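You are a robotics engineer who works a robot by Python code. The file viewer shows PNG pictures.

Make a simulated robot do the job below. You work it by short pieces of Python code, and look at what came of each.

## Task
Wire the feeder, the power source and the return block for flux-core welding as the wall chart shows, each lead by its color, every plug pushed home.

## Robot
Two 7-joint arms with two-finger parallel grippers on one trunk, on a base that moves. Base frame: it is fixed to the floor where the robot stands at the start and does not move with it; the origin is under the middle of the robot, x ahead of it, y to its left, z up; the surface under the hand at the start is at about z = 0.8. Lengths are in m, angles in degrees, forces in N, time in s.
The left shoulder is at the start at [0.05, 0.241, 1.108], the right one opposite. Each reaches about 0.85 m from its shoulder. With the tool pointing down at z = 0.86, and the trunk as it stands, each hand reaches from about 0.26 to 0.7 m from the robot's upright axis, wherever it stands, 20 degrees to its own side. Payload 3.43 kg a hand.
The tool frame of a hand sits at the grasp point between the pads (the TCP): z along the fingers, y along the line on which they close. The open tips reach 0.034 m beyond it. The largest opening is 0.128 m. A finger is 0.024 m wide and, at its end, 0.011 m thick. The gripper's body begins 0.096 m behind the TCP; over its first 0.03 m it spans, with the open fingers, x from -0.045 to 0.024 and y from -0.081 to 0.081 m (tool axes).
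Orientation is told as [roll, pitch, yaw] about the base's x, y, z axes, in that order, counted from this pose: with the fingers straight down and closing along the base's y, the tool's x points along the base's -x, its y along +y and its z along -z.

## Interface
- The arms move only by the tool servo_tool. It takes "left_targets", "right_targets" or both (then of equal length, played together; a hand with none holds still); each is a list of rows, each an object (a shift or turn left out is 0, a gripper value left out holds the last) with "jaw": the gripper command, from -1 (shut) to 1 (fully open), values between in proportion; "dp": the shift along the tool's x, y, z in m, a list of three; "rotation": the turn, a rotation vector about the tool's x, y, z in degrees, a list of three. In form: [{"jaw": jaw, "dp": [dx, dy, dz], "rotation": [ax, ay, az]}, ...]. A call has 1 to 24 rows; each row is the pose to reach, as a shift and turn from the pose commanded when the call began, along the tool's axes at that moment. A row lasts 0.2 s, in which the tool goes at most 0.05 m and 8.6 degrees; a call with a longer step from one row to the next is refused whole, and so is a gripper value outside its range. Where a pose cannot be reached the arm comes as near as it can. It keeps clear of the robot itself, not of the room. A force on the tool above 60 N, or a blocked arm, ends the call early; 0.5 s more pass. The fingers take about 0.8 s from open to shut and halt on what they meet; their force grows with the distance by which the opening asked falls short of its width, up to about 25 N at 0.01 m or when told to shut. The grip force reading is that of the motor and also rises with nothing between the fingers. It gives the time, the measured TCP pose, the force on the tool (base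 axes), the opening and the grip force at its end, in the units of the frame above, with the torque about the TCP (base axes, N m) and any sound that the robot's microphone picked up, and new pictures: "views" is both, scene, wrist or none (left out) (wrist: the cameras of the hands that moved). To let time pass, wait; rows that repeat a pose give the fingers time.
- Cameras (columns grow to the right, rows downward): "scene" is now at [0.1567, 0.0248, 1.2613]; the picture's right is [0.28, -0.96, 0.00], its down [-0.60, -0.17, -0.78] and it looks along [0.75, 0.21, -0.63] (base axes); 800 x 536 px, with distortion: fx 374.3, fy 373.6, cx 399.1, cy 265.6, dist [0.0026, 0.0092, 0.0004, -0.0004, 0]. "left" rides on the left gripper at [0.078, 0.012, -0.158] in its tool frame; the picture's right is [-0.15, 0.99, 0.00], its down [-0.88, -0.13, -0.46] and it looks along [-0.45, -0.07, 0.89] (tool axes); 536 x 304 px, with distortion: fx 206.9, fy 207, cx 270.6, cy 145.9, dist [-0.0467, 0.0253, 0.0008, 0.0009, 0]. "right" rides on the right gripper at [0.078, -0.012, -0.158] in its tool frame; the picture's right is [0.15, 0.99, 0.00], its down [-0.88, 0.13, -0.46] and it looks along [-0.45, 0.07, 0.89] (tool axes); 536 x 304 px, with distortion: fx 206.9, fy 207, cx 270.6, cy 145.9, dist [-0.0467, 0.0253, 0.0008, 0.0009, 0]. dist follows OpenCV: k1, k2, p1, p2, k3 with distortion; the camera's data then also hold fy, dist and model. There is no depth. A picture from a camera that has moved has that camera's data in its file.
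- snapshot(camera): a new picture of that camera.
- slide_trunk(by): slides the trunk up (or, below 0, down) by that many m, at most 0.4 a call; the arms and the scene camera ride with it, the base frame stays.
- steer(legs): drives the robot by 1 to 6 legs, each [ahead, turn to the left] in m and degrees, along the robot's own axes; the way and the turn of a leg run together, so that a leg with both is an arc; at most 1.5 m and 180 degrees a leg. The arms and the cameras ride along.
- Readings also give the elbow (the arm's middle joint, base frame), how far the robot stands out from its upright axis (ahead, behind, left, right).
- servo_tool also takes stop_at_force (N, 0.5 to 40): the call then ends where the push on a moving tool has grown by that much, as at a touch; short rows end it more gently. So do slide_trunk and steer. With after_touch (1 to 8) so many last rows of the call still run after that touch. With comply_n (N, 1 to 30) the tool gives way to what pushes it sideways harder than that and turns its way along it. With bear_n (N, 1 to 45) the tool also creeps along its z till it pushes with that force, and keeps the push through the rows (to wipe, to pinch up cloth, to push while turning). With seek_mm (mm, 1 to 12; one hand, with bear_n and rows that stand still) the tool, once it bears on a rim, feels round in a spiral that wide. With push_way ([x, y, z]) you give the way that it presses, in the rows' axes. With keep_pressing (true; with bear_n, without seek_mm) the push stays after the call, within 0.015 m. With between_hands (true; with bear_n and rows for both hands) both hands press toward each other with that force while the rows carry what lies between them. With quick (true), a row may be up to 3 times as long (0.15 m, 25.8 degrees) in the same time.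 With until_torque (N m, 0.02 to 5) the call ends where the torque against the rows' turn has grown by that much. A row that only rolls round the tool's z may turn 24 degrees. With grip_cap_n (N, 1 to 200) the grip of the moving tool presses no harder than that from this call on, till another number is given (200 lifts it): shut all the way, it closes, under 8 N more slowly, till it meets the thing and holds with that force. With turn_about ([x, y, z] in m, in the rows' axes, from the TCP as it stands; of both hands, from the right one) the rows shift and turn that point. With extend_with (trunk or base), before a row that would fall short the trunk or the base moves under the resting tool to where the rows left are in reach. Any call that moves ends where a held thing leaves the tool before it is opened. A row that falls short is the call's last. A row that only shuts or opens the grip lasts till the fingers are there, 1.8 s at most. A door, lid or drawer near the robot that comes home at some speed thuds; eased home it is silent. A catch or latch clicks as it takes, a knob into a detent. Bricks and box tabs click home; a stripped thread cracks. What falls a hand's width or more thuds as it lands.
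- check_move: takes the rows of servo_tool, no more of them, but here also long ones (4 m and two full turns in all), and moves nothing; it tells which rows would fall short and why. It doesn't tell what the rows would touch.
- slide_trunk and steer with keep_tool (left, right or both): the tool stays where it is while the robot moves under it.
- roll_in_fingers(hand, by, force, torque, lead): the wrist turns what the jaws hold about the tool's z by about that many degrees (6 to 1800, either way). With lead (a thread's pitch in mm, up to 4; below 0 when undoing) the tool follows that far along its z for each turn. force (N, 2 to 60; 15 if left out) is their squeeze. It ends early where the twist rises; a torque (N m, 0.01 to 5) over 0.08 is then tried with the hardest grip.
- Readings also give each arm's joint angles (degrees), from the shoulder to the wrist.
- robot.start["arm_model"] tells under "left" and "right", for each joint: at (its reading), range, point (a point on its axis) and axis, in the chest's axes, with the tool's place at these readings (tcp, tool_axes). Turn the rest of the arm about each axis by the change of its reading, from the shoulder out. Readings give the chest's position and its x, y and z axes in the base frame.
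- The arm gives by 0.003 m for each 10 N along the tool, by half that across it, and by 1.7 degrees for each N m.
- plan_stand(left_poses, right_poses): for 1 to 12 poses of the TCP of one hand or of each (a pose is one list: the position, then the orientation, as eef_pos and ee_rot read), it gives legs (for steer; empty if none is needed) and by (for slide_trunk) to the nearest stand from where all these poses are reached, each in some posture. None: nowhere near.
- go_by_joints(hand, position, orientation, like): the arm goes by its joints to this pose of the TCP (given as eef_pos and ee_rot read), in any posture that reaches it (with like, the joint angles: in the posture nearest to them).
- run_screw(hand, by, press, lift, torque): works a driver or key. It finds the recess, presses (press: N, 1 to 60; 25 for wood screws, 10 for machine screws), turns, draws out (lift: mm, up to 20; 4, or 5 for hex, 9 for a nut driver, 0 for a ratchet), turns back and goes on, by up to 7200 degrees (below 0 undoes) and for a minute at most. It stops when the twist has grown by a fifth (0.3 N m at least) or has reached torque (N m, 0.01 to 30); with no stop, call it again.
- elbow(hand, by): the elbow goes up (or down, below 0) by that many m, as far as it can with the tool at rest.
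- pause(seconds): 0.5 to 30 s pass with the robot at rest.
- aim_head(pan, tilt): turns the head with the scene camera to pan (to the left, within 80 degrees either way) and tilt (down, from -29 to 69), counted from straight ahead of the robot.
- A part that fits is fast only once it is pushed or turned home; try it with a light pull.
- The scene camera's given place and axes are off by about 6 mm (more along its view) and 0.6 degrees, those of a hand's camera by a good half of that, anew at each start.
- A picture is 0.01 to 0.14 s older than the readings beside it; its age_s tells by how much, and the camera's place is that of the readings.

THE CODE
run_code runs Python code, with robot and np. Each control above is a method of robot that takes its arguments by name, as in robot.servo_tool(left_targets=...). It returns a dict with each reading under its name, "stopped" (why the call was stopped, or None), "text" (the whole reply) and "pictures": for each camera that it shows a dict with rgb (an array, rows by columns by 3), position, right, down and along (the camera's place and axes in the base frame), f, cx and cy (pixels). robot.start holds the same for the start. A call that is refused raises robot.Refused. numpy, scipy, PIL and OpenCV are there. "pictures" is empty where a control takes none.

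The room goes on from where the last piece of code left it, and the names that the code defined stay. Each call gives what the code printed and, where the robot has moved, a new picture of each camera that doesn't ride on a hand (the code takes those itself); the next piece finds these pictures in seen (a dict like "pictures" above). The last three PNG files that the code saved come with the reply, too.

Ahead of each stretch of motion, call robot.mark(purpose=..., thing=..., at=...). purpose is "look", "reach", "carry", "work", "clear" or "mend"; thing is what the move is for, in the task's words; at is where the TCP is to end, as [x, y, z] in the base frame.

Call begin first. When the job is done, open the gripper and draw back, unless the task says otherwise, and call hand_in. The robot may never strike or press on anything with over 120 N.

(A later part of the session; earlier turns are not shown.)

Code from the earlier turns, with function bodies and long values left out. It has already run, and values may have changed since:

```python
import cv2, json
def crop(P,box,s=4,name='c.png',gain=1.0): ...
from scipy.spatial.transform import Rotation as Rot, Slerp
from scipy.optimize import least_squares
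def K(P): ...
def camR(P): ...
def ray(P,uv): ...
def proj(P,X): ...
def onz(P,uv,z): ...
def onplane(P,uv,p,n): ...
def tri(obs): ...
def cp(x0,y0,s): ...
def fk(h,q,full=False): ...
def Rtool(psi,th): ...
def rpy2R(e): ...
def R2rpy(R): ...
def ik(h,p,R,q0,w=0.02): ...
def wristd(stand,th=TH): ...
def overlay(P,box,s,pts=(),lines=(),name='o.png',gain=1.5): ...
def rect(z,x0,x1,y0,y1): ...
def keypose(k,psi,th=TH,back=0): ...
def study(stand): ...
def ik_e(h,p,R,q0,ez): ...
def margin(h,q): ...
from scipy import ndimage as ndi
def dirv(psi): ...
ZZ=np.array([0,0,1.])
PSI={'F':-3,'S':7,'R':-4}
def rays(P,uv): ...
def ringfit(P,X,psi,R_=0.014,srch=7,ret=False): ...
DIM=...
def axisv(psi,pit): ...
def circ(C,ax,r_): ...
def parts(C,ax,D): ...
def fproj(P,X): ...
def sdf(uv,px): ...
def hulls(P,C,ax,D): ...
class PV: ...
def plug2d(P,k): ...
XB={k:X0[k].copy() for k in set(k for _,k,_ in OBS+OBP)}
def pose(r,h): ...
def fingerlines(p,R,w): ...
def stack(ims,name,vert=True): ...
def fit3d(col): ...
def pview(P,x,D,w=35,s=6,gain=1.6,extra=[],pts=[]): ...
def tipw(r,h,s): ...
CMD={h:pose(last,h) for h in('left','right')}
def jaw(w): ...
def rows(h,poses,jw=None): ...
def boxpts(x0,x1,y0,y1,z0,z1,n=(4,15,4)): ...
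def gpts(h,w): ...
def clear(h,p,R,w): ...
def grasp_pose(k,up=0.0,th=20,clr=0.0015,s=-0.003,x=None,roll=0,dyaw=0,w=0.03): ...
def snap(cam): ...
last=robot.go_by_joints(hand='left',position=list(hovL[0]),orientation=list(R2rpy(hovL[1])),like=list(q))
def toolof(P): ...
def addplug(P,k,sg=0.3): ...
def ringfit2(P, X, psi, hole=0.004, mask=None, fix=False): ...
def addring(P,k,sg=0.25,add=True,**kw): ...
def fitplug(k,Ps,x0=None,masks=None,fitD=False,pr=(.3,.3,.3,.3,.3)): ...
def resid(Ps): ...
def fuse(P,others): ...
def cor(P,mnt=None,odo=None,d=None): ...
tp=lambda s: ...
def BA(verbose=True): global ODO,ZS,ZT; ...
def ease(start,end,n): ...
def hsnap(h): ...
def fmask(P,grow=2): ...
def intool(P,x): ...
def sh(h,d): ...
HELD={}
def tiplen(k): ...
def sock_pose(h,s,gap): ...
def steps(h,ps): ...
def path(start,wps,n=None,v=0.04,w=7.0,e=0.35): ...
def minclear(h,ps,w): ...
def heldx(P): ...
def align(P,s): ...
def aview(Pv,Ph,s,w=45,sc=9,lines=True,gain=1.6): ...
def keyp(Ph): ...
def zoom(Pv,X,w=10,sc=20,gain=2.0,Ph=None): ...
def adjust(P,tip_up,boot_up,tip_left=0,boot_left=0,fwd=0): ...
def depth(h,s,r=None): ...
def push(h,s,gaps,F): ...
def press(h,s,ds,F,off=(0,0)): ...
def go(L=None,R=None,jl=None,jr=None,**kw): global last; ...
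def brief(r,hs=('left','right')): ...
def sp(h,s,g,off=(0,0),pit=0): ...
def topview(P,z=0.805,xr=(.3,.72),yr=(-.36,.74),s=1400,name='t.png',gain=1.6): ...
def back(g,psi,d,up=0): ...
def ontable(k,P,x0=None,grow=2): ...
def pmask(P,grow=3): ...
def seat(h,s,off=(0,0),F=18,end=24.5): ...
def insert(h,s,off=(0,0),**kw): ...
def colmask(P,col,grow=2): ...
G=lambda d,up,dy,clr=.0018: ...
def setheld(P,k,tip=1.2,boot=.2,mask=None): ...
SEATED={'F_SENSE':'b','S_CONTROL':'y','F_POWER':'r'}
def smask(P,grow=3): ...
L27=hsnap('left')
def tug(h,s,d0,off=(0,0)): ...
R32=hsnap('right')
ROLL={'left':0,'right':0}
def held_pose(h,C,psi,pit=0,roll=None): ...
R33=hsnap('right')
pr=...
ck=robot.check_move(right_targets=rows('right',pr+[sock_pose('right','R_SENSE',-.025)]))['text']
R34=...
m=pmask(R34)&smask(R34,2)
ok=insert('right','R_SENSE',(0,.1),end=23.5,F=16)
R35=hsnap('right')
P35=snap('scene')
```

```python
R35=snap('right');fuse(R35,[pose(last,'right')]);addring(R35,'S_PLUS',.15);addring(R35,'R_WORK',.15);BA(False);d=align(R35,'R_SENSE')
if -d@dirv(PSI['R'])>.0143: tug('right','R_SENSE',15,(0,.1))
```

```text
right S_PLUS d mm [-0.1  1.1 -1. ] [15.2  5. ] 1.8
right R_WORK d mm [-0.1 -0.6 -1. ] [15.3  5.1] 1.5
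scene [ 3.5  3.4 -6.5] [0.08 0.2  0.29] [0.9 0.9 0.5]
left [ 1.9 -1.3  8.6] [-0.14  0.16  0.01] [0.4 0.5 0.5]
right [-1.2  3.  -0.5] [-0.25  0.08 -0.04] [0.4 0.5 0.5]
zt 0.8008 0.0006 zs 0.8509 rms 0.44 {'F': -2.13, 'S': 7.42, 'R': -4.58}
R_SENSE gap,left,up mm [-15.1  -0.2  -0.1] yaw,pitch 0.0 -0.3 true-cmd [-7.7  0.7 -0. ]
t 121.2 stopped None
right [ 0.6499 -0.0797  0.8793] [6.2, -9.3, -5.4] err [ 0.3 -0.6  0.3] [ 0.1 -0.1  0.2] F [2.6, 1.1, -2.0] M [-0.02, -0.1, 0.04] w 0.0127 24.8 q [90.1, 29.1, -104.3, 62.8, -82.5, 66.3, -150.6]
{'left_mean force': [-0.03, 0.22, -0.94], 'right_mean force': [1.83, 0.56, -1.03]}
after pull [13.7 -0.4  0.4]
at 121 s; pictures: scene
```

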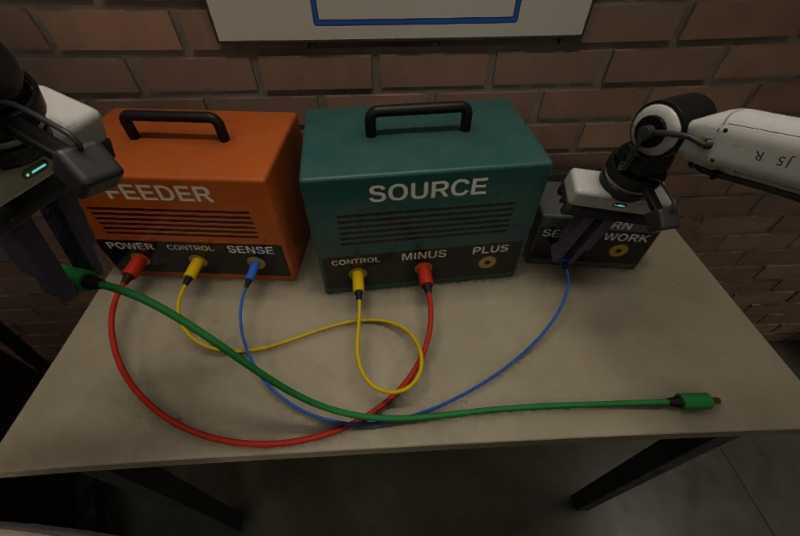

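```python
SEATED['R_SENSE']='b';P36=snap('scene');ontable('gR',P36)
o=np.array(last['chest position']);Rb=np.array(last['chest axes']).T
for th in(15,20,25):
    for ro in(0,-8):
        R=Rot.from_rotvec(dirv(-4.6)*np.radians(ro)).as_matrix()@Rtool(-4.6,th);p=XB['R_WORK']-dirv(-4.6)*.012-R@[-.003,0,.029]
        print(th,ro,np.round(ik_e('right',Rb.T@(p-o),Rb.T@R,np.array(last['right_joint angles']),-.01)[0]))
robot.mark(purpose='clear',thing='blue plug',at=list(sh('right',[-.015,0,.045])[0]))
go(R=[sp('right','R_SENSE',14.5,(0,.1))],jr=jaw(.033))
hovR=grasp_pose('gR',.025,th=21,clr=.001)
pr=path(CMD['right'],[sh('right',[-.015,-.003,.04]),(np.array([.54,-.14,.935]),Rtool(-38,15)),(np.array([.435,-.18,.90]),Rtool(-78,20)),hovR],n=17)
print(steps('right',pr),minclear('right',pr,.033))
ck=robot.check_move(right_targets=rows('right',pr))['text'];print(ck)
if ck.startswith('every row'):
    robot.mark(purpose='reach',thing='green lead, right plug',at=list(pr[-1][0]))
    go(R=pr)
    R37=hsnap('right');crop(R37,(0,0,536,230),3,'a.png',1.3)
```

```text
gR [  0.4201  -0.2005   0.8113 -87.6543   0.9997]
15 0 [  89.   39. -102.   66.  -92.   64. -154.]
15 -8 [  89.   36. -103.   68. -101.   68. -148.]
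20 0 [  89.   43. -103.   74.  -97.   59. -149.]
20 -8 [  89.   40. -103.   75. -106.   64. -143.]
25 0 [  89.   46. -104.   80. -103.   54. -143.]
25 -8 [  89.   43. -105.   81. -112.   59. -138.]
t 122.1 stopped None
right [ 0.6516 -0.0807  0.8791] [6.2, -8.7, -5.4] err [ 0.9 -1.5  0.1] [0.2 0.5 0.2] F [-0.2, -0.4, 0.1] M [0.02, 0.03, -0.01] w 0.0328 0.1 q [90.0, 28.7, -104.1, 61.7, -82.0, 66.9, -151.4]
(np.float64(0.025), np.float64(5.9)) (0.016, 'R')
every row is in reach
t 126.0 stopped None
right [ 0.4216 -0.1883  0.8624] [-0.3, -20.9, -87.7] err [ 2.  -1.  -0.4] [ 0.1  0.3 -0.2] F [0.0, 0.1, -0.6] M [0.01, 0.01, 0.0] w 0.0328 0.0 q [99.4, 55.9, -120.4, 115.1, -108.6, 83.7, -38.1]
right cam-cmd [ 1.7 -2.   0.8] read-cmd [ 2.  -1.  -0.4]
at 126 s; pictures: scene, a.png
```

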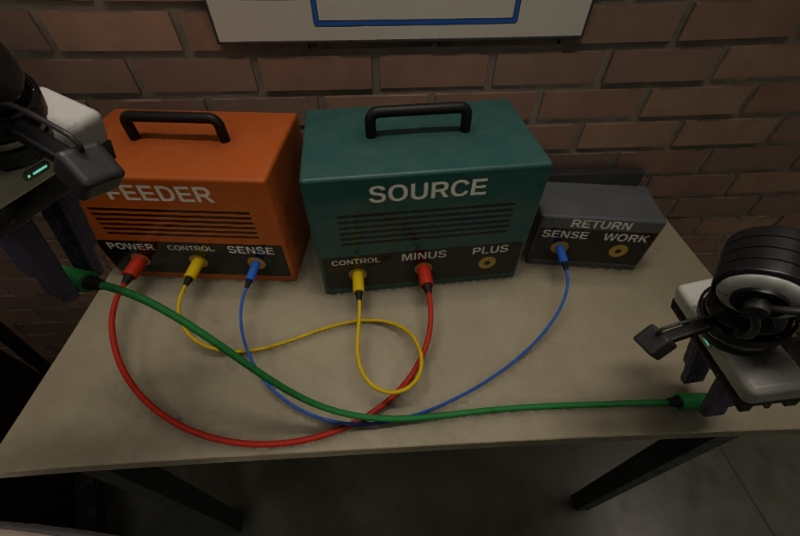

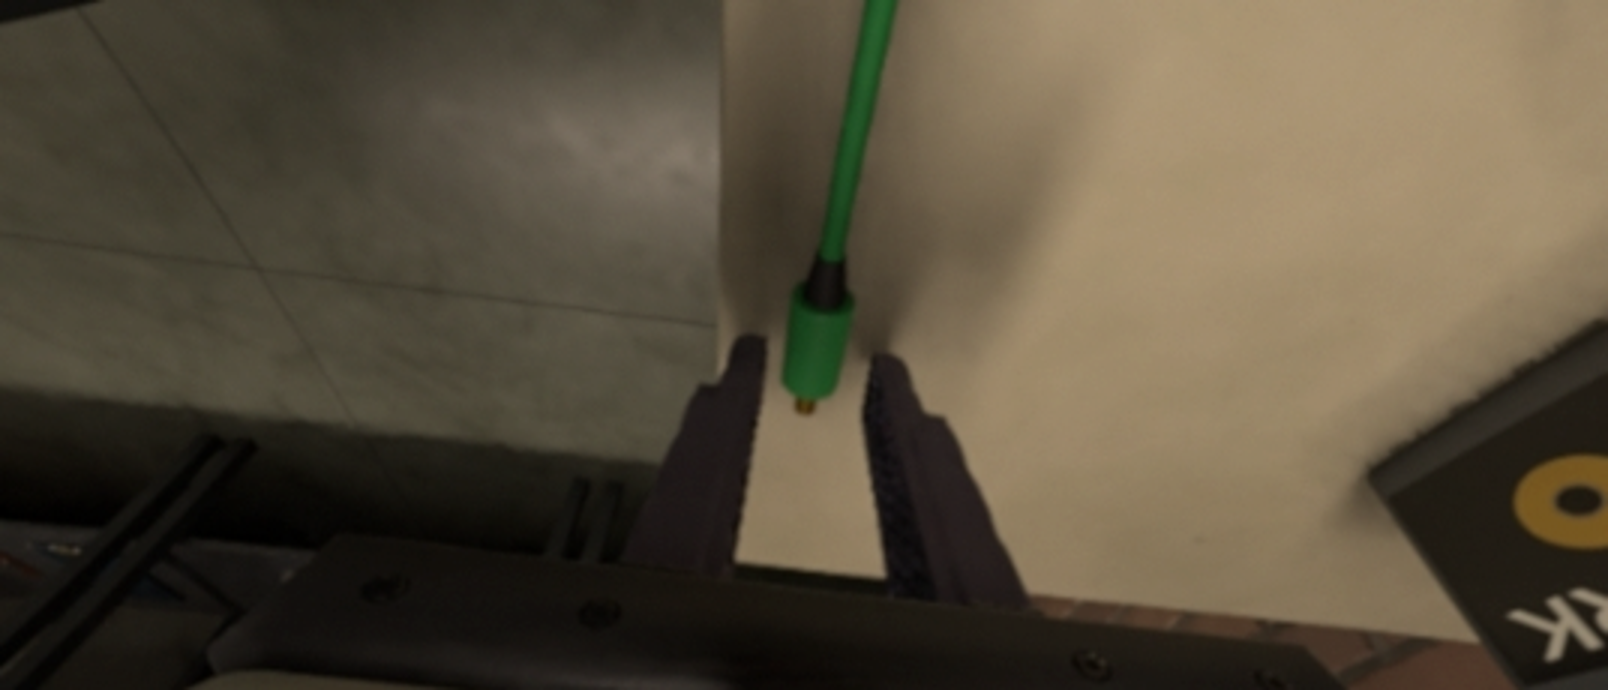

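```python
addring(R37,'R_WORK',.2,fix=True);BA(False);print((cor(R37)['tool'][0]-CMD['right'][0])*1e3);CMD['right']=cor(R37)['tool']
ontable('gR',R37)
g=grasp_pose('gR',th=20,clr=.001)
go(R=ease(CMD['right'],g,5))
R38=hsnap('right');CMD['right']=cor(R38)['tool'];setheld(R38,'gR');ROLL['right']=0
go(R=[CMD['right']],jr=-1)
R39=hsnap('right');L39=hsnap('left');CMD['left']=cor(L39)['tool']
stack([crop(P,(235,85,305,175),5,None,1.6) for P in(R38,R39,L27,L39)],'b.png',False)
pl=path(CMD['left'],[held_pose('left',[.50,.38,1.01],55),held_pose('left',[.55,.20,.965],27),held_pose('left',[.58,.07,.895],9),sock_pose('left','S_PLUS',.012)],n=24)
pr=path(CMD['right'],[held_pose('right',[.424,-.2,.84],-86),held_pose('right',[.50,-.2,.91],-55),held_pose('right',[.57,-.185,.91],-22),held_pose('right',[.61,-.176,.875],-6),sock_pose('right','R_WORK',.012)],n=24)
print(steps('left',pl),steps('right',pr),minclear('left',pl,.021),minclear('right',pr,.021),np.round([np.linalg.norm(a_[0]-b_[0]) for a_,b_ in zip(pl,pr)],2))
print(robot.check_move(left_targets=rows('left',pl),right_targets=rows('right',pr))['text'])
print(robot.check_move(left_targets=rows('left',pl[1:]+[sp('left','S_PLUS',25)]),right_targets=rows('right',pr[1:]+[sp('right','R_WORK',25)]))['text'])
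```

```text
right R_WORK d mm [0.  0.5 1.8] [15.1  5.4] 5.3
scene [ 3.6  3.4 -6.5] [0.08 0.19 0.29] [0.9 0.9 0.5]
left [ 1.9 -1.3  8.5] [-0.14  0.16  0.  ] [0.4 0.5 0.5]
right [-1.1  3.  -0.5] [-0.25  0.07 -0.05] [0.4 0.5 0.5]
zt 0.8008 0.0006 zs 0.8509 rms 0.44 {'F': -2.12, 'S': 7.42, 'R': -4.57}
[ 0.5676 -1.0435 -0.6525]
gR [  0.4195  -0.201    0.8113 -87.2741   0.9897]
t 127.4 stopped None
right [ 0.4193 -0.1876  0.8381] [0.3, -20.0, -87.3] err [0.4 0.7 0.3] [ 0.  -0.3  0.1] F [0.1, 0.1, 0.1] M [0.0, 0.01, -0.01] w 0.0328 0.1 q [96.4, 56.1, -121.2, 114.4, -111.4, 80.3, -37.6]
right cam-cmd [-0.1  0.8  1.3] read-cmd [0.4 0.7 0.3]
gR [  0.4202  -0.2002   0.8113 -87.7977   0.9833] was [  0.4195  -0.201    0.8113 -87.2741   0.9897]
in tool [-0.0024  0.0005  0.0297] [-0.9397 -0.0092  0.342 ]
t 128.1 stopped None
right [ 0.4192 -0.1876  0.8381] [0.2, -20.0, -87.3] err [ 0.2  0.2 -0.3] [-0. -0.  0.] F [-0.5, -0.2, 1.0] M [0.01, 0.03, -0.02] w 0.0207 25.6 q [96.4, 56.0, -121.2, 114.4, -111.3, 80.3, -37.7]
{'left_mean force': [-0.02, 0.26, -0.96], 'right_mean force': [-0.19, 0.01, 0.28]}
right cam-cmd [-0.3  0.2  0.8] read-cmd [ 0.2  0.2 -0.3]
left cam-cmd [-1.   0.1  2.5] read-cmd [-1.6 -0.3  2.3]
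(np.float64(0.026), np.float64(3.6)) (np.float64(0.02), np.float64(4.0)) (0.0361, 'S') (0.0358, 'R') [0.72 0.7  0.67 0.65 0.62 0.59 0.57 0.55 0.52 0.5  0.47 0.45 0.43 0.4  0.38 0.35 0.33 0.3  0.28 0.26 0.24 0.23 0.23 0.22]
every row is in reach
every row is in reach
at 128 s; pictures: scene, b.png
```

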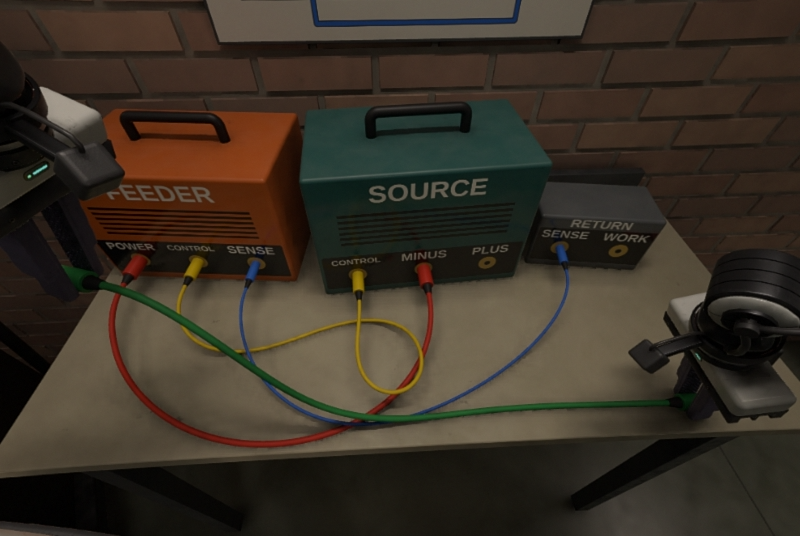

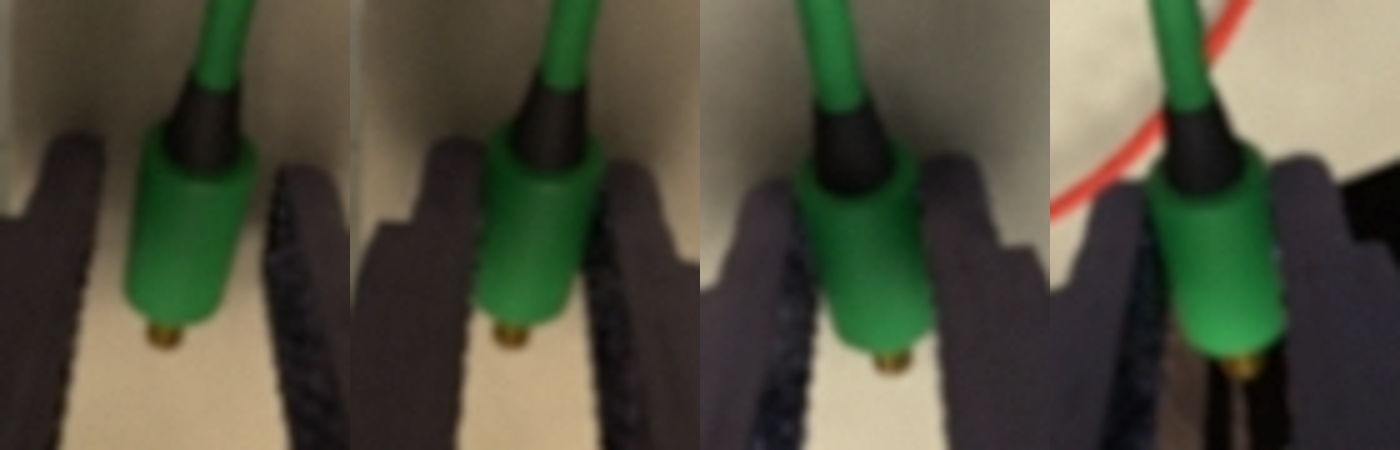

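```python
robot.mark(purpose='carry',thing='green plugs to source PLUS and return WORK',at=list(pl[-1][0]))
go(L=pl,R=pr)
L40=hsnap('left');R40=hsnap('right');P40=snap('scene')
stack([crop(P,(0,0,536,230),3,None,1.3) for P in(L40,R40)],'a.png')
stack([crop(P,(235,85,305,175),5,None,1.6) for P in(R39,R40,L27,L40)],'b.png',False)
```

```text
t 133.3 stopped None
left [0.583  0.0487 0.8758] [-0.1, -20.5, 7.2] err [ 1.1  1.1 -1.1] [-0.1 -0.1 -0.3] F [0.3, 0.3, 0.1] M [-0.02, 0.0, -0.02] w 0.0208 25.0 q [90.2, -11.6, -107.6, 61.8, -102.6, 74.6, -86.7]
right [ 0.6117 -0.1717  0.8785] [0.1, -19.2, -4.9] err [-0.9  2.   1.1] [ 0.1 -0.  -0.3] F [0.5, -0.1, -1.5] M [-0.03, -0.01, 0.03] w 0.0207 25.0 q [95.9, 46.6, -113.4, 83.2, -95.2, 55.7, -143.4]
left cam-cmd [-0.1  1.2 -1.3] read-cmd [ 1.1  1.1 -1.1]
right cam-cmd [0.8 1.7 3.4] read-cmd [-0.9  2.   1.1]
at 133 s; pictures: scene, a.png, b.png
```

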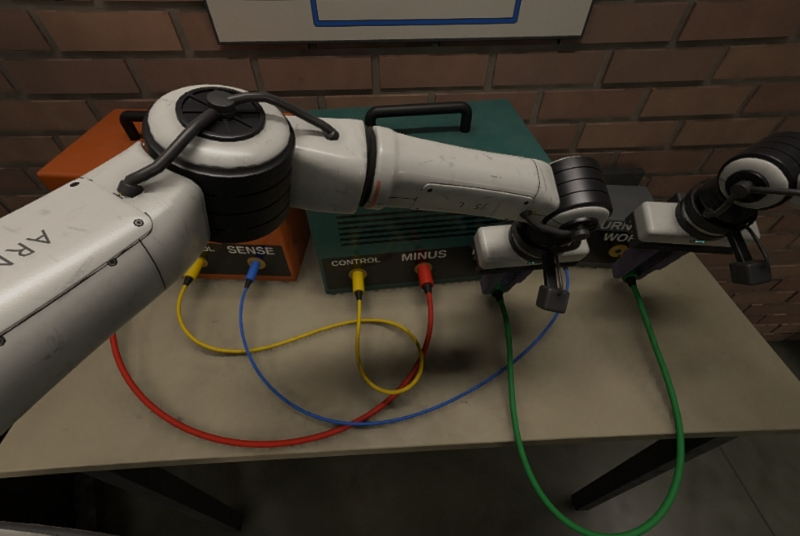

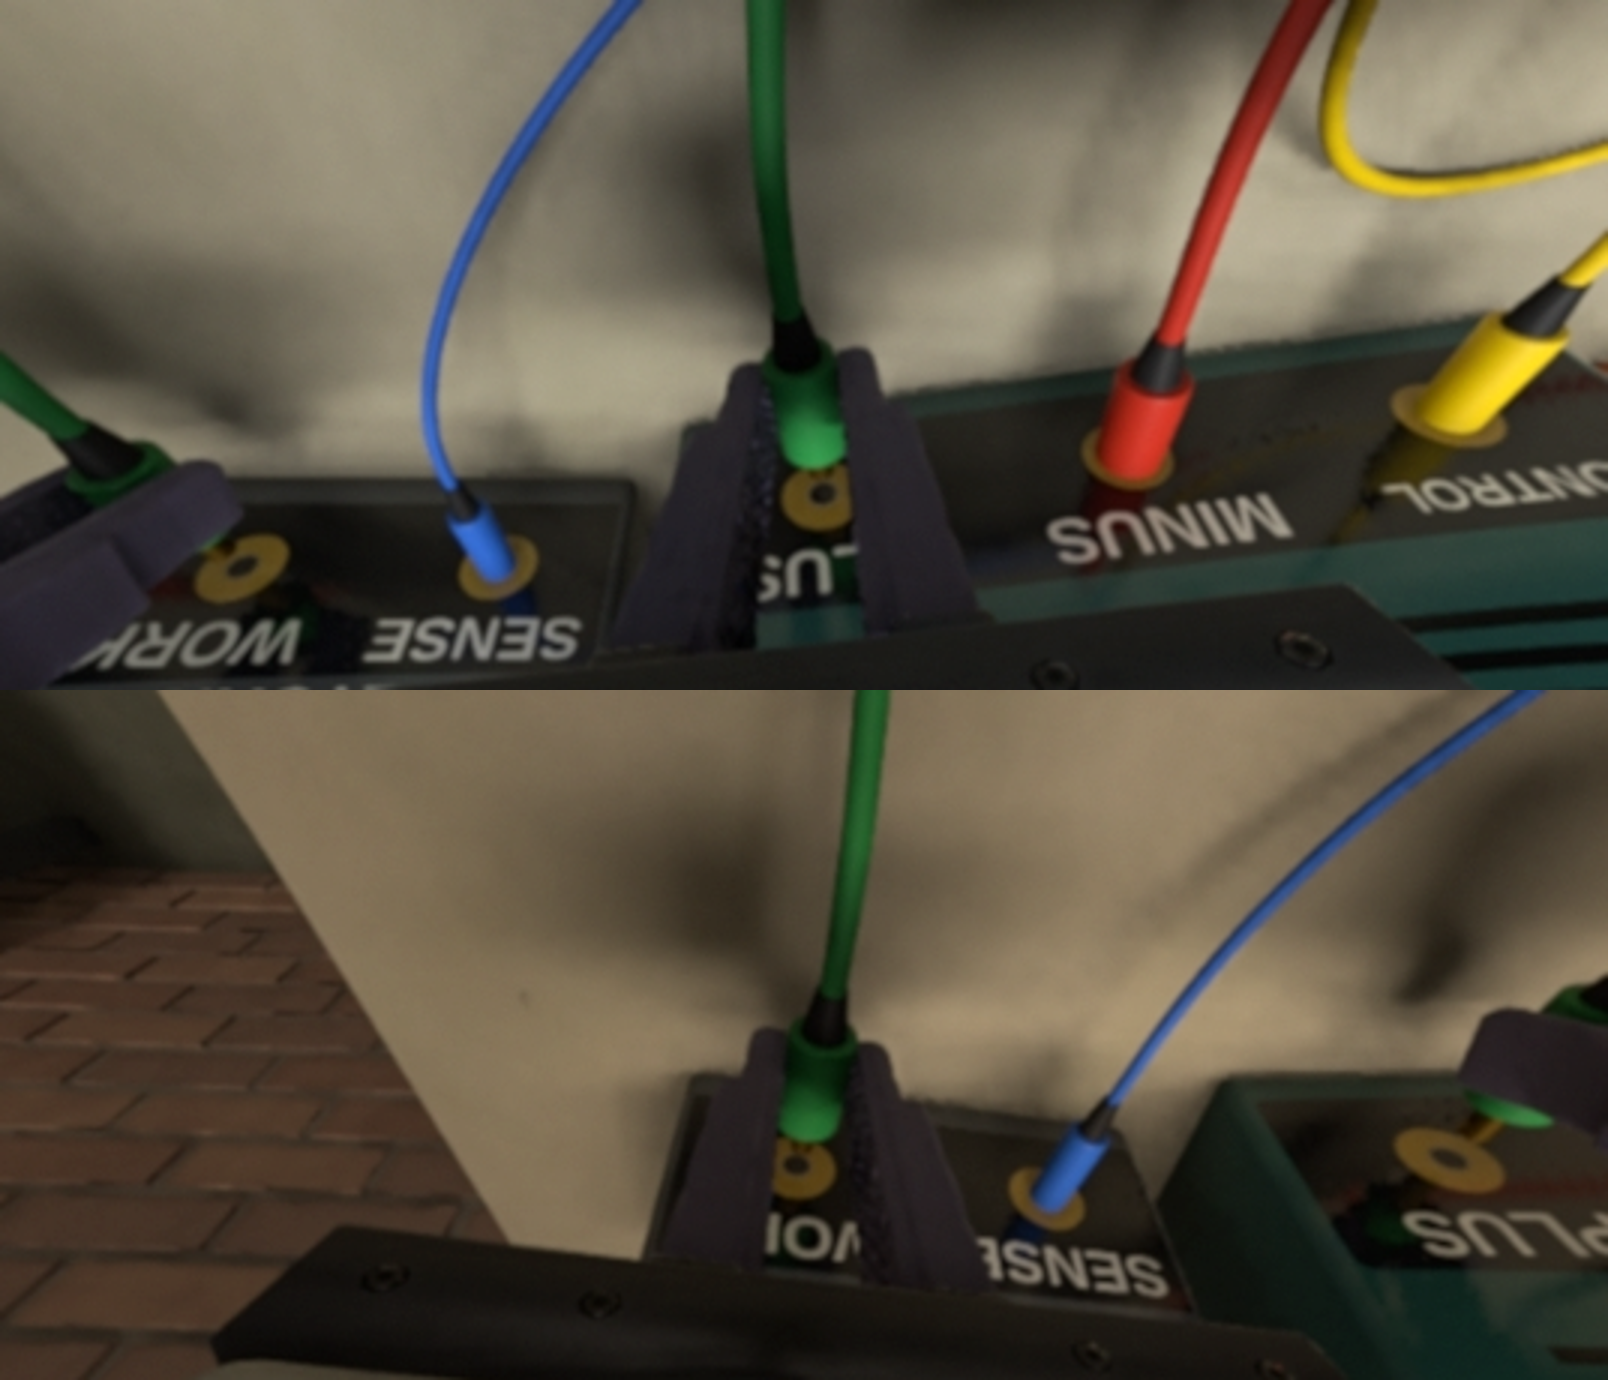

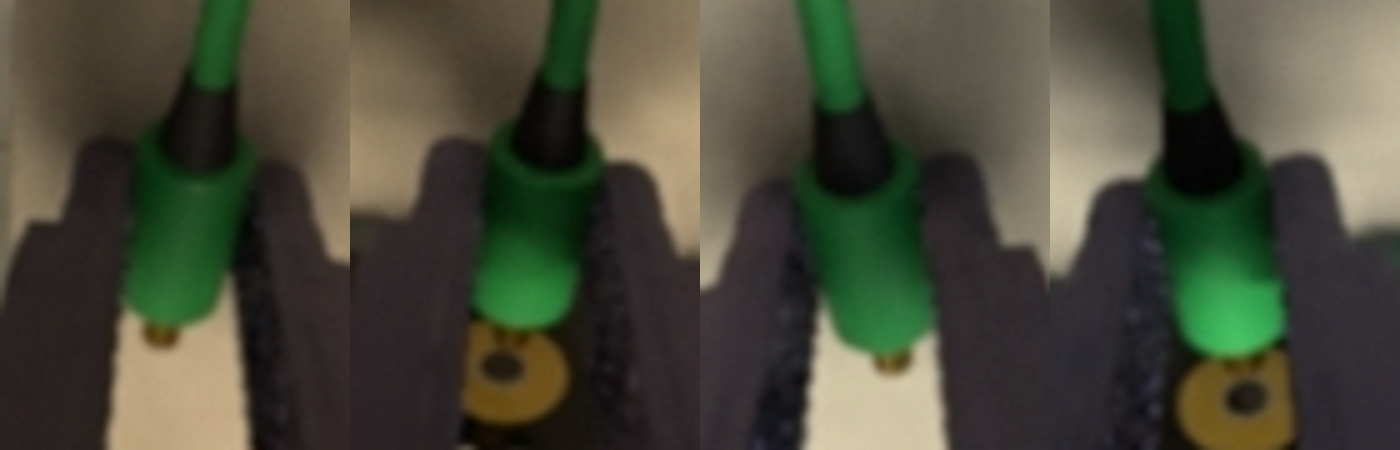

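```python
def omask(Pv,Ph,grow=2):
    Q=cor(Pv);x=heldx(Ph);mm=np.zeros(Pv['rgb'].shape[:2],np.uint8)
    for X in parts(x[:3],axisv(*x[3:]),DIM['g'])[:2]: cv2.fillConvexPoly(mm,cv2.convexHull(np.round(fproj(Q,X)*16).astype(np.int32)),1,shift=4)
    return ~ndi.binary_dilation(mm>0,iterations=grow)
m=pmask(L40)&smask(L40,2)&omask(L40,R40)
for k,sg in(('S_PLUS',.2),('R_WORK',.25),('R_SENSE',.25),('S_MINUS',.35)): addring(L40,k,sg,mask=m,fix=True)
m=pmask(R40)&smask(R40,2)&omask(R40,L40)
for k,sg in(('R_WORK',.2),('S_PLUS',.25),('R_SENSE',.25)): addring(R40,k,sg,mask=m,fix=True)
BA(False);align(L40,'S_PLUS');align(R40,'R_WORK')
stack([aview(L40,L40,'S_PLUS'),aview(R40,L40,'S_PLUS')],'a.png',False)
stack([aview(R40,R40,'R_WORK'),aview(L40,R40,'R_WORK')],'b.png',False)
```

```text
left S_PLUS d mm [ 0.  -0.2  0.9] [15.1  4.8] 2.7
left R_WORK d mm [0.  0.3 0.6] [15.2  4.8] 2.7
left R_SENSE d mm [-0.  -0.4  0.2] [15.1  2.5] 7.4
left S_MINUS d mm [ 0.  -0.1  1. ] [15.1  4.8] 1.9
right R_WORK d mm [0.  0.4 0.5] [15.1  4.8] 1.6
right S_PLUS d mm [ 0.  -0.2  0.4] [15.1  4.8] 2.4
right R_SENSE d mm [ 0.   0.5 -0.3] [15.1  2.5] 6.9
scene [ 3.6  3.3 -6.5] [0.08 0.19 0.28] [0.8 0.9 0.5]
left [ 2.  -1.3  8.5] [-0.15  0.15 -0.01] [0.4 0.5 0.5]
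right [-1.1  2.9 -0.5] [-0.28  0.08 -0.06] [0.4 0.5 0.5]
zt 0.8009 0.0006 zs 0.851 rms 0.44 {'F': -2.12, 'S': 7.44, 'R': -4.48}
S_PLUS gap,left,up mm [11.7 -0.7  1.3] yaw,pitch -0.2 0.1 true-cmd [ 0.2  0.9 -1.3]
R_WORK gap,left,up mm [12.5 -0.7 -1.5] yaw,pitch -0.3 0.0 true-cmd [-0.3  0.9  1.5]
at 133 s; pictures: a.png, b.png
```

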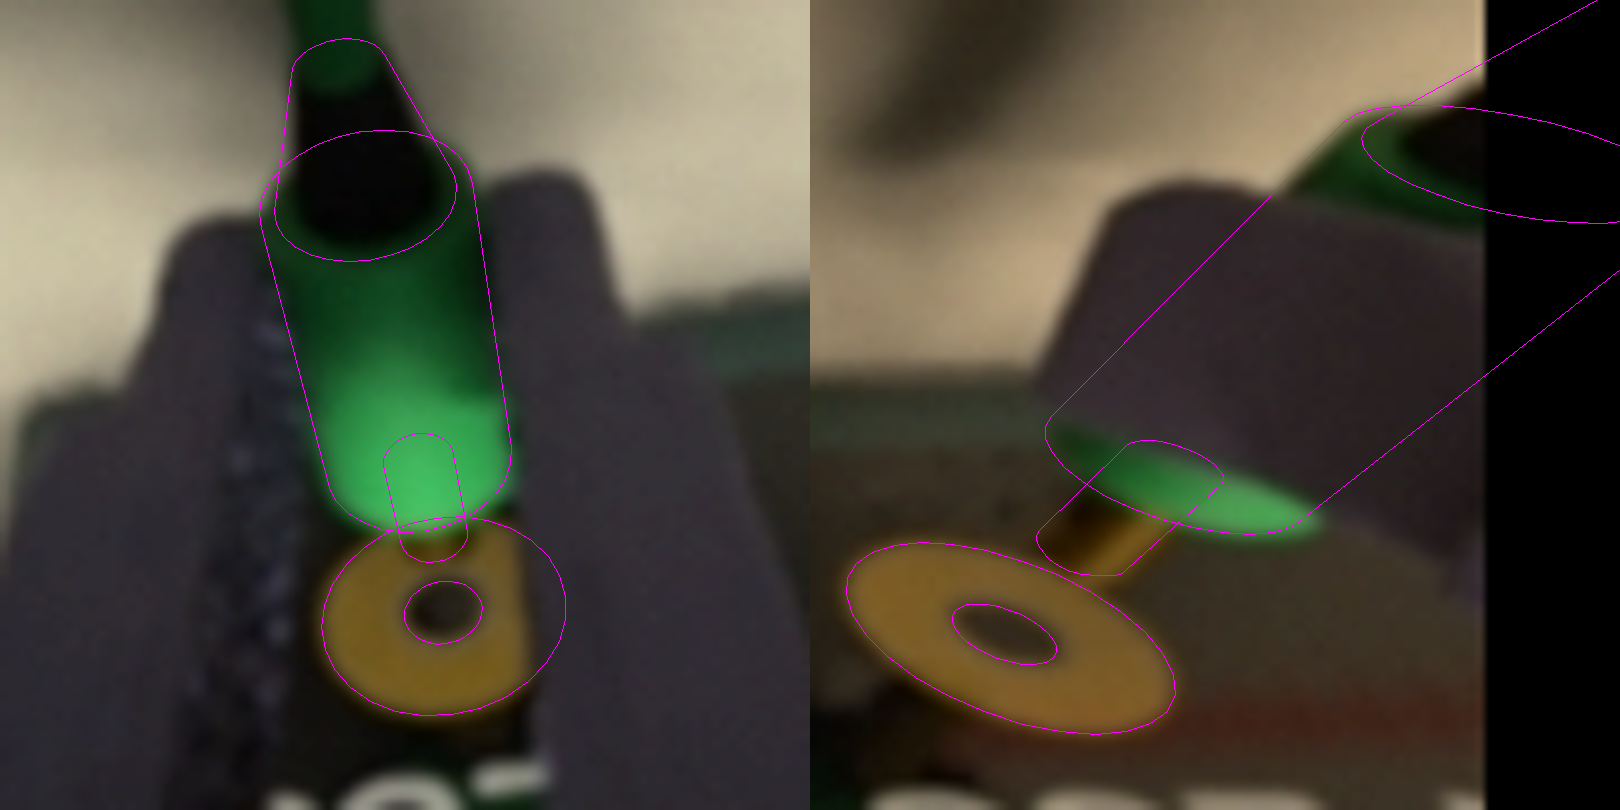

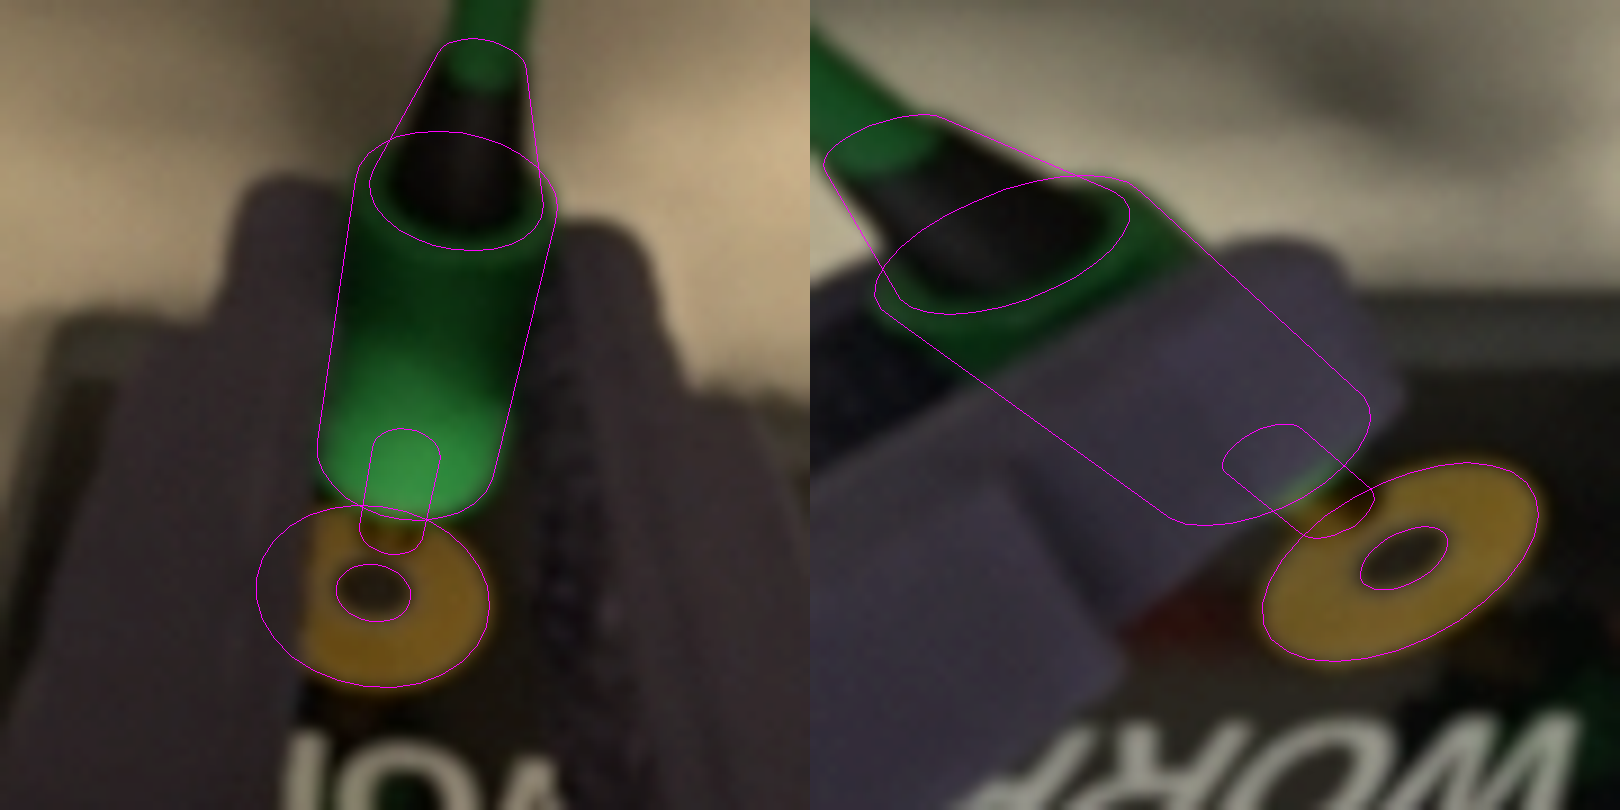

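```python
for h,P in(('left',L40),('right',R40)): CMD[h]=cor(P)['tool']
def insert(h,s,off=(0,0),**kw):
    H=h[0].upper()
    go(**{H:[sp(h,s,g,(off[0],off[1]+.03*max(g,0)),.03*max(g,0)) for g in(-8,-4.5,-2,0,2,4,6,8,10)]},stop_at_force=9);d=depth(h,s);print('depth',d)
    if last['stopped']: CMD[h]=sp(h,s,d[0],off);return False
    if d[0]<4.5: return False
    d,snd=seat(h,s,off,**kw)
    if snd and d[0]>13: tug(h,s,d[0],off);return True
    return False
robot.mark(purpose='work',thing='green plug into source PLUS',at=list(sp('left','S_PLUS',16)[0]))
ok=insert('left','S_PLUS',(0,-.1),end=24);print(ok)
if ok:
    robot.mark(purpose='clear',thing='green plug',at=list(sp('left','S_PLUS',15.5)[0]))
    go(L=[sp('left','S_PLUS',15.5)],jl=jaw(.04))
L41=hsnap('left');R41=hsnap('right')
stack([aview(L41,L41,'S_PLUS',lines=False),aview(R41,R41,'R_WORK')],'a.png',False)
```

```text
t 135.6 stopped None
left [0.601  0.049  0.8775] [0.1, -19.9, 7.7] err [-2.6 -1.4  0.6] [-0.   0.8  0.3] F [-4.1, 1.0, -3.3] M [0.02, 0.23, 0.01] w 0.0208 24.5 q [89.4, -12.7, -107.1, 55.6, -101.2, 74.3, -91.5]
depth [ 6.8 -0.8  0.1]
t 137.2 stopped None
left [0.6099 0.0497 0.8774] [0.3, -20.1, 7.6] err [-7.2 -2.5  0.4] [0.1 1.5 0.3] F [-13.1, 3.4, -2.3] M [0.09, 0.42, 0.14] w 0.0208 24.8 q [89.0, -13.4, -107.2, 52.8, -101.0, 74.1, -93.5]
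{'heard': 'snap'}
depth [15.8 -1.2  0.2]
t 138.2 stopped None
left [0.6098 0.0499 0.8773] [-0.1, -20.3, 7.9] err [ 2.3 -1.   0.4] [-0.1  0.1  0.4] F [1.1, 2.0, -4.3] M [0.07, 0.09, -0.04] w 0.0207 25.3 q [89.2, -12.8, -107.2, 54.1, -101.5, 73.9, -92.5]
{'left_mean force': [1.28, 1.24, -4.55], 'right_mean force': [0.1, -0.27, -0.42]}
after pull [15.9 -1.   0.3]
True
t 139.0 stopped None
left [0.6103 0.0503 0.8778] [-0.1, -20.2, 7.4] err [ 1.1 -0.8  0.8] [-0.1  0.2 -0.1] F [-0.1, -1.0, -0.5] M [0.0, -0.03, 0.03] w 0.0397 0.1 q [89.3, -12.7, -107.0, 54.2, -101.4, 73.8, -93.1]
left cam-cmd [ 0.6 -0.3  2.4] read-cmd [ 1.1 -0.8  0.8]
right cam-cmd [ 0.5 -0.   1.3] read-cmd [-0.7 -0.6 -0.4]
at 139 s; pictures: scene, a.png
```

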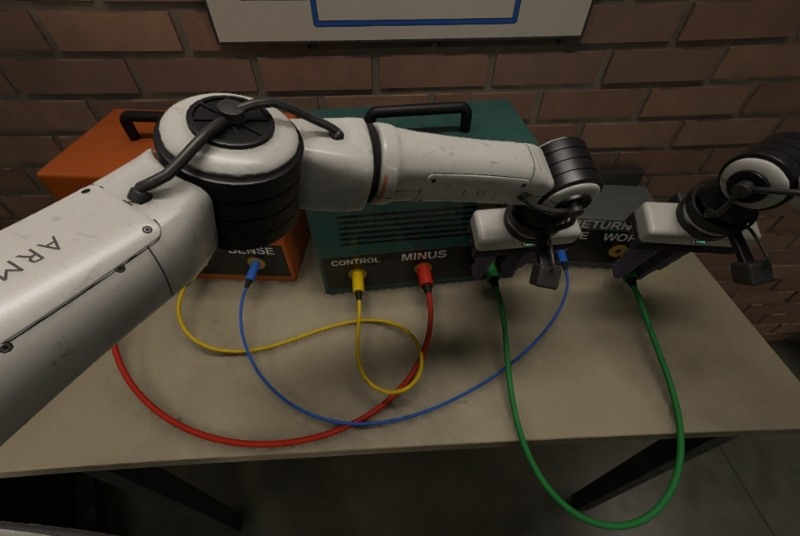

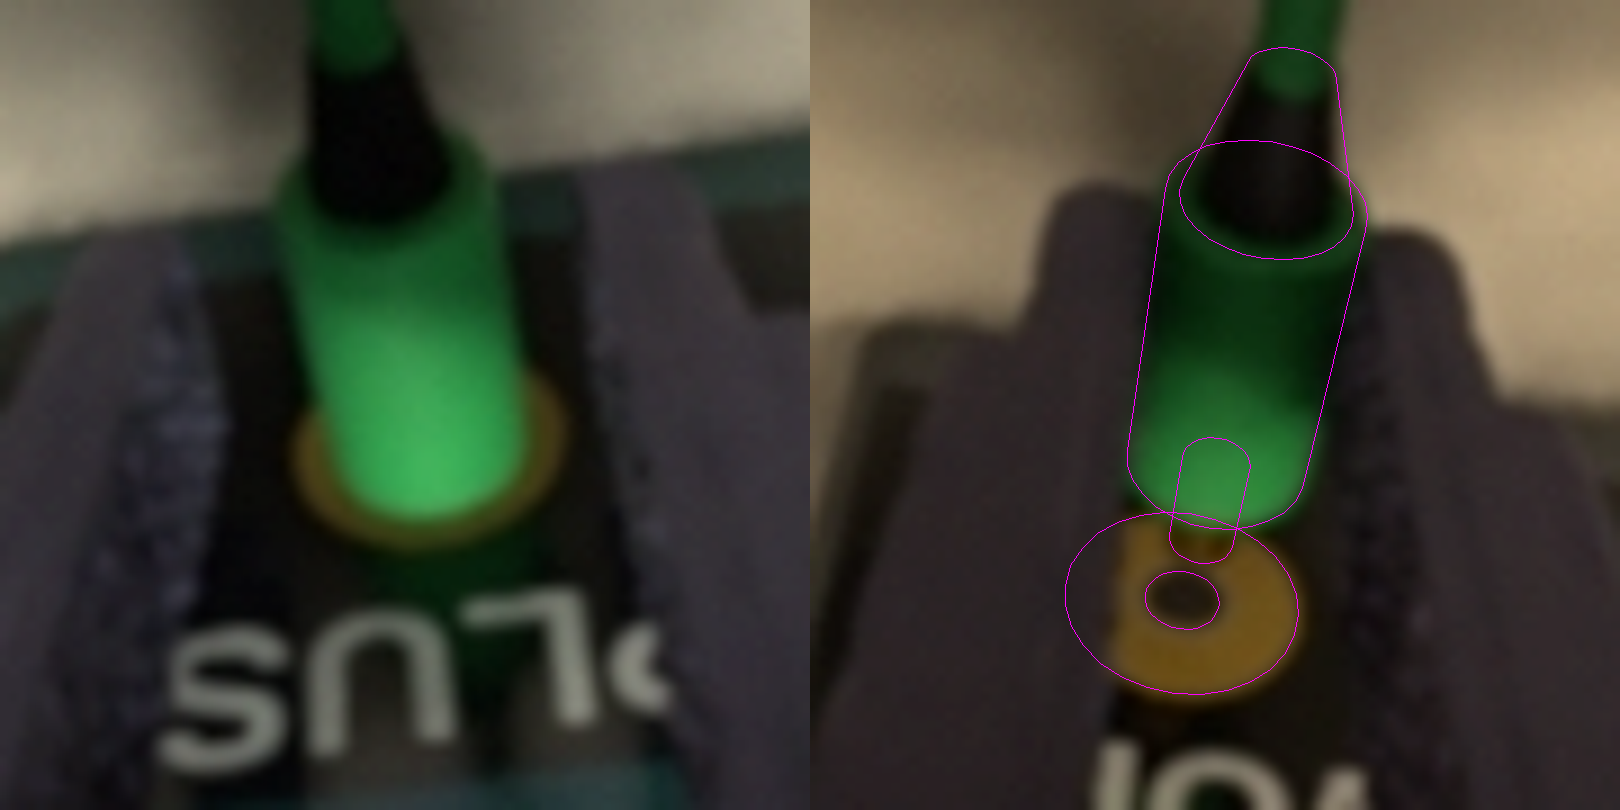

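```python
SEATED['S_PLUS']='g'
robot.mark(purpose='work',thing='green plug into return WORK',at=list(sp('right','R_WORK',16)[0]))
ok=insert('right','R_WORK',(0,.3),end=24,F=17);print(ok)
L42=snap('left');R42=snap('right')
stack([aview(R42,R42,'R_WORK',lines=False),aview(L42,R42,'R_WORK',lines=False)],'a.png',False)
```

```text
t 141.1 stopped None
right [ 0.6327 -0.1741  0.8781] [0.2, -19.3, -4.2] err [-1.8  1.3  0.3] [0.2 0.2 0.3] F [-3.8, 0.5, 1.5] M [-0.02, 0.02, 0.03] w 0.0207 24.7 q [94.3, 43.6, -112.0, 76.8, -92.8, 55.4, -147.8]
depth [8.  1.5 0.7]
t 142.5 stopped None
right [ 0.64   -0.1763  0.8775] [-0.1, -19.4, -4.1] err [-8.   0.2 -0.4] [-0.   1.   0.3] F [-19.2, 1.7, 5.5] M [0.01, 0.25, -0.01] w 0.0208 24.7 q [93.6, 41.9, -111.5, 73.9, -92.0, 55.6, -149.3]
{'heard': 'snap'}
depth [15.5 -0.2  0.2]
t 143.7 stopped None
right [ 0.64   -0.1763  0.8774] [-0.1, -19.5, -4.1] err [ 1.7 -0.6 -0.4] [-0.1 -0.3  0.3] F [4.4, -0.8, 1.5] M [0.0, -0.25, 0.01] w 0.0208 25.0 q [94.4, 42.2, -112.8, 74.9, -91.9, 54.8, -148.6]
{'left_mean force': [0.19, -0.09, 0.13], 'right_mean force': [1.61, -0.29, 1.28]}
after pull [15.6 -0.2  0.2]
True
at 144 s; pictures: scene, a.png
```

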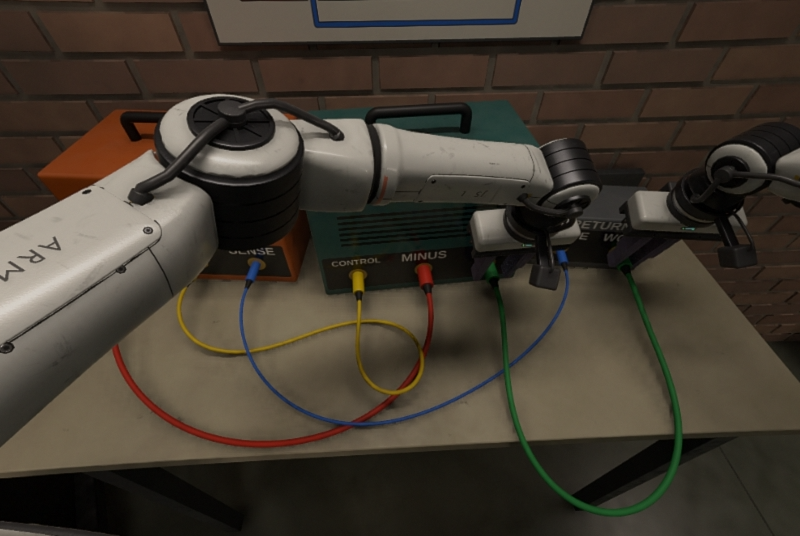

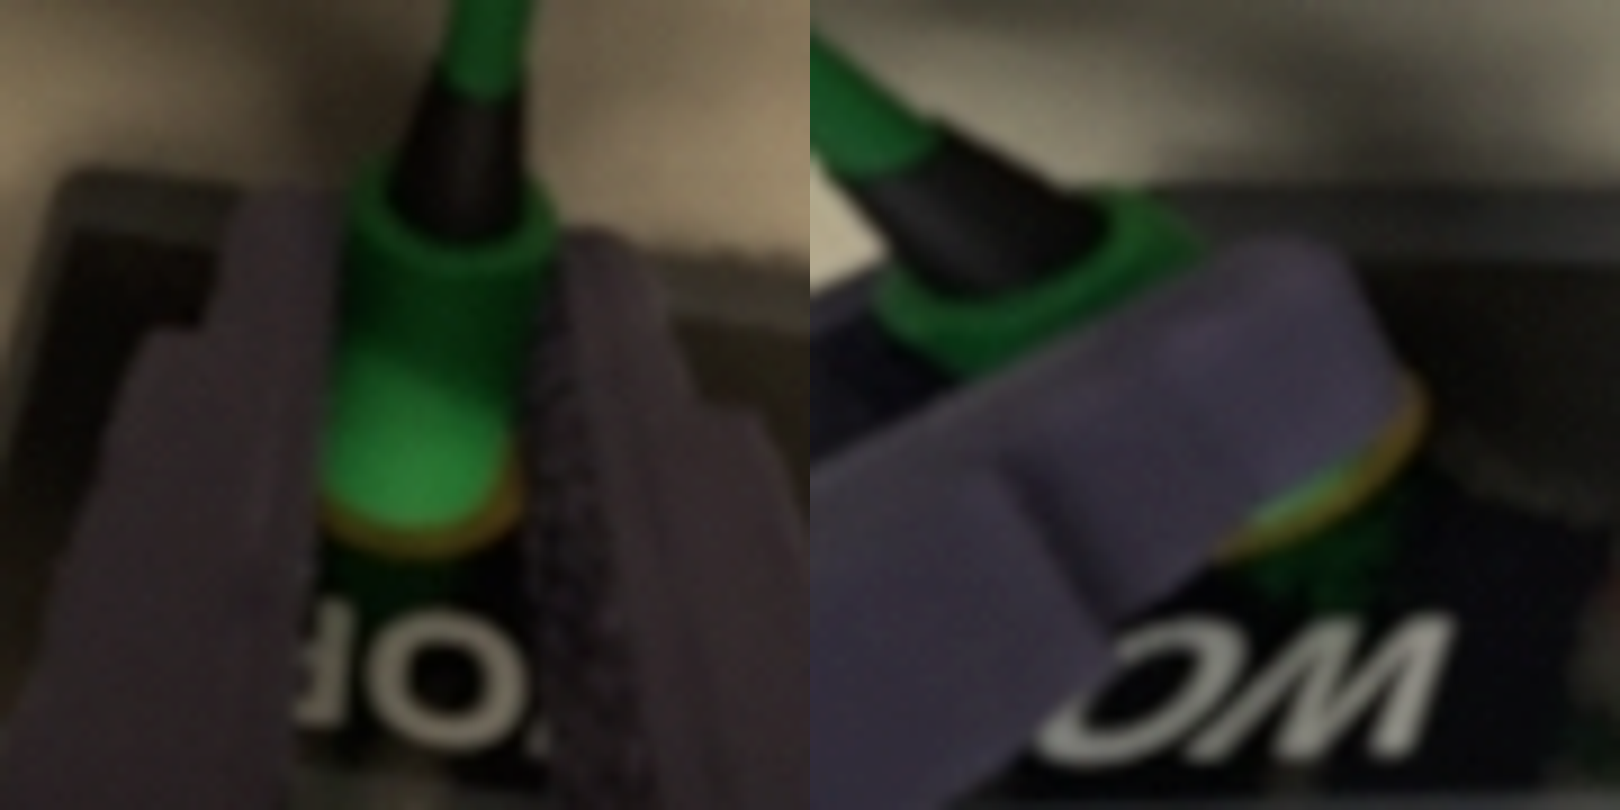

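```python
SEATED['R_WORK']='g'
robot.mark(purpose='clear',thing='green plugs',at=[.45,-.2,1.04])
go(R=[sp('right','R_WORK',15.5,(0,.3))],jr=jaw(.045))
pl=path(CMD['left'],[sh('left',[-.02,0,.05]),(np.array([.51,.2,1.01]),Rtool(7,20)),(np.array([.43,.54,1.06]),Rtool(5,20))],n=18)
pr=path(CMD['right'],[sh('right',[-.02,0,.05]),(np.array([.45,-.2,1.04]),Rtool(-5,20))],n=18)
print(steps('left',pl),minclear('left',pl,.1),minclear('right',pr,.1))
ck=robot.check_move(left_targets=rows('left',pl),right_targets=rows('right',pr))['text'];print(ck)
if ck.startswith('every row'):
    go(L=pl,R=pr,jl=[None]*4+[1.0],jr=[None]*6+[1.0])
    P43=snap('scene');L43=hsnap('left');R43=hsnap('right')
    stack([crop(P43,(95,225,385,305),5,None,1.9),crop(P43,(385,215,675,305),5,None,1.9)],'a.png')
    stack([crop(P,(0,0,536,230),3,None,1.3) for P in(L43,R43)],'b.png')
    for s,col in SEATED.items():
        n=dirv(PSI[s[0]]);D=DIM[col];C=XB[s]-n*D[1]/2;pv=PV(cor(P43),C,n,D)
        f=least_squares(lambda z:pv.res(C+n*z[0]*1e-3+np.cross(ZZ,n)*z[1]*1e-3,n,D),[.01,.01]);print(s,col,'offset from flush mm',np.round(f.x,1))
```

```text
t 144.6 stopped None
right [ 0.6393 -0.1763  0.8769] [-0.1, -18.8, -4.2] err [-0.8 -0.4 -0.9] [-0.1  0.4  0.3] F [0.0, -0.2, -0.1] M [0.01, 0.02, -0.01] w 0.0446 0.0 q [94.2, 41.8, -112.7, 74.2, -91.4, 55.2, -149.2]
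(np.float64(0.043), np.float64(0.2)) (0.0151, 'S') (0.0105, 'R')
every row is in reach
t 148.5 stopped None
left [0.43   0.5397 1.0622] [0.1, -19.6, 5.3] err [ 0.  -0.3  2.2] [0.1 0.4 0.3] F [0.2, 0.4, -0.6] M [-0.01, 0.02, -0.01] w 0.1281 0.0 q [116.5, 96.2, -87.4, 140.3, -86.1, 100.0, -123.2]
right [ 0.4505 -0.202   1.0397] [-0.2, -19.9, -4.5] err [ 0.5 -2.  -0.3] [-0.2  0.1  0.4] F [-0.5, -0.9, -0.1] M [0.01, 0.01, 0.01] w 0.1282 0.2 q [120.3, 77.5, -107.1, 119.1, -90.6, 82.2, -142.1]
left cam-cmd [-0.4 -2.   2.1] read-cmd [ 0.  -0.3  2.2]
right cam-cmd [ 1.3 -1.2  0.1] read-cmd [ 0.5 -2.  -0.3]
F_SENSE b offset from flush mm [-1.2 -0.1]
S_CONTROL y offset from flush mm [0.2 0.4]
F_POWER r offset from flush mm [12.2  0.2]
F_CONTROL y offset from flush mm [ 0.4 -0.4]
S_MINUS r offset from flush mm [0.4 0.3]
R_SENSE b offset from flush mm [-0.8  0.4]
S_PLUS g offset from flush mm [0.1 0.5]
R_WORK g offset from flush mm [-0.  -0.2]
at 149 s; pictures: scene, a.png, b.png
```

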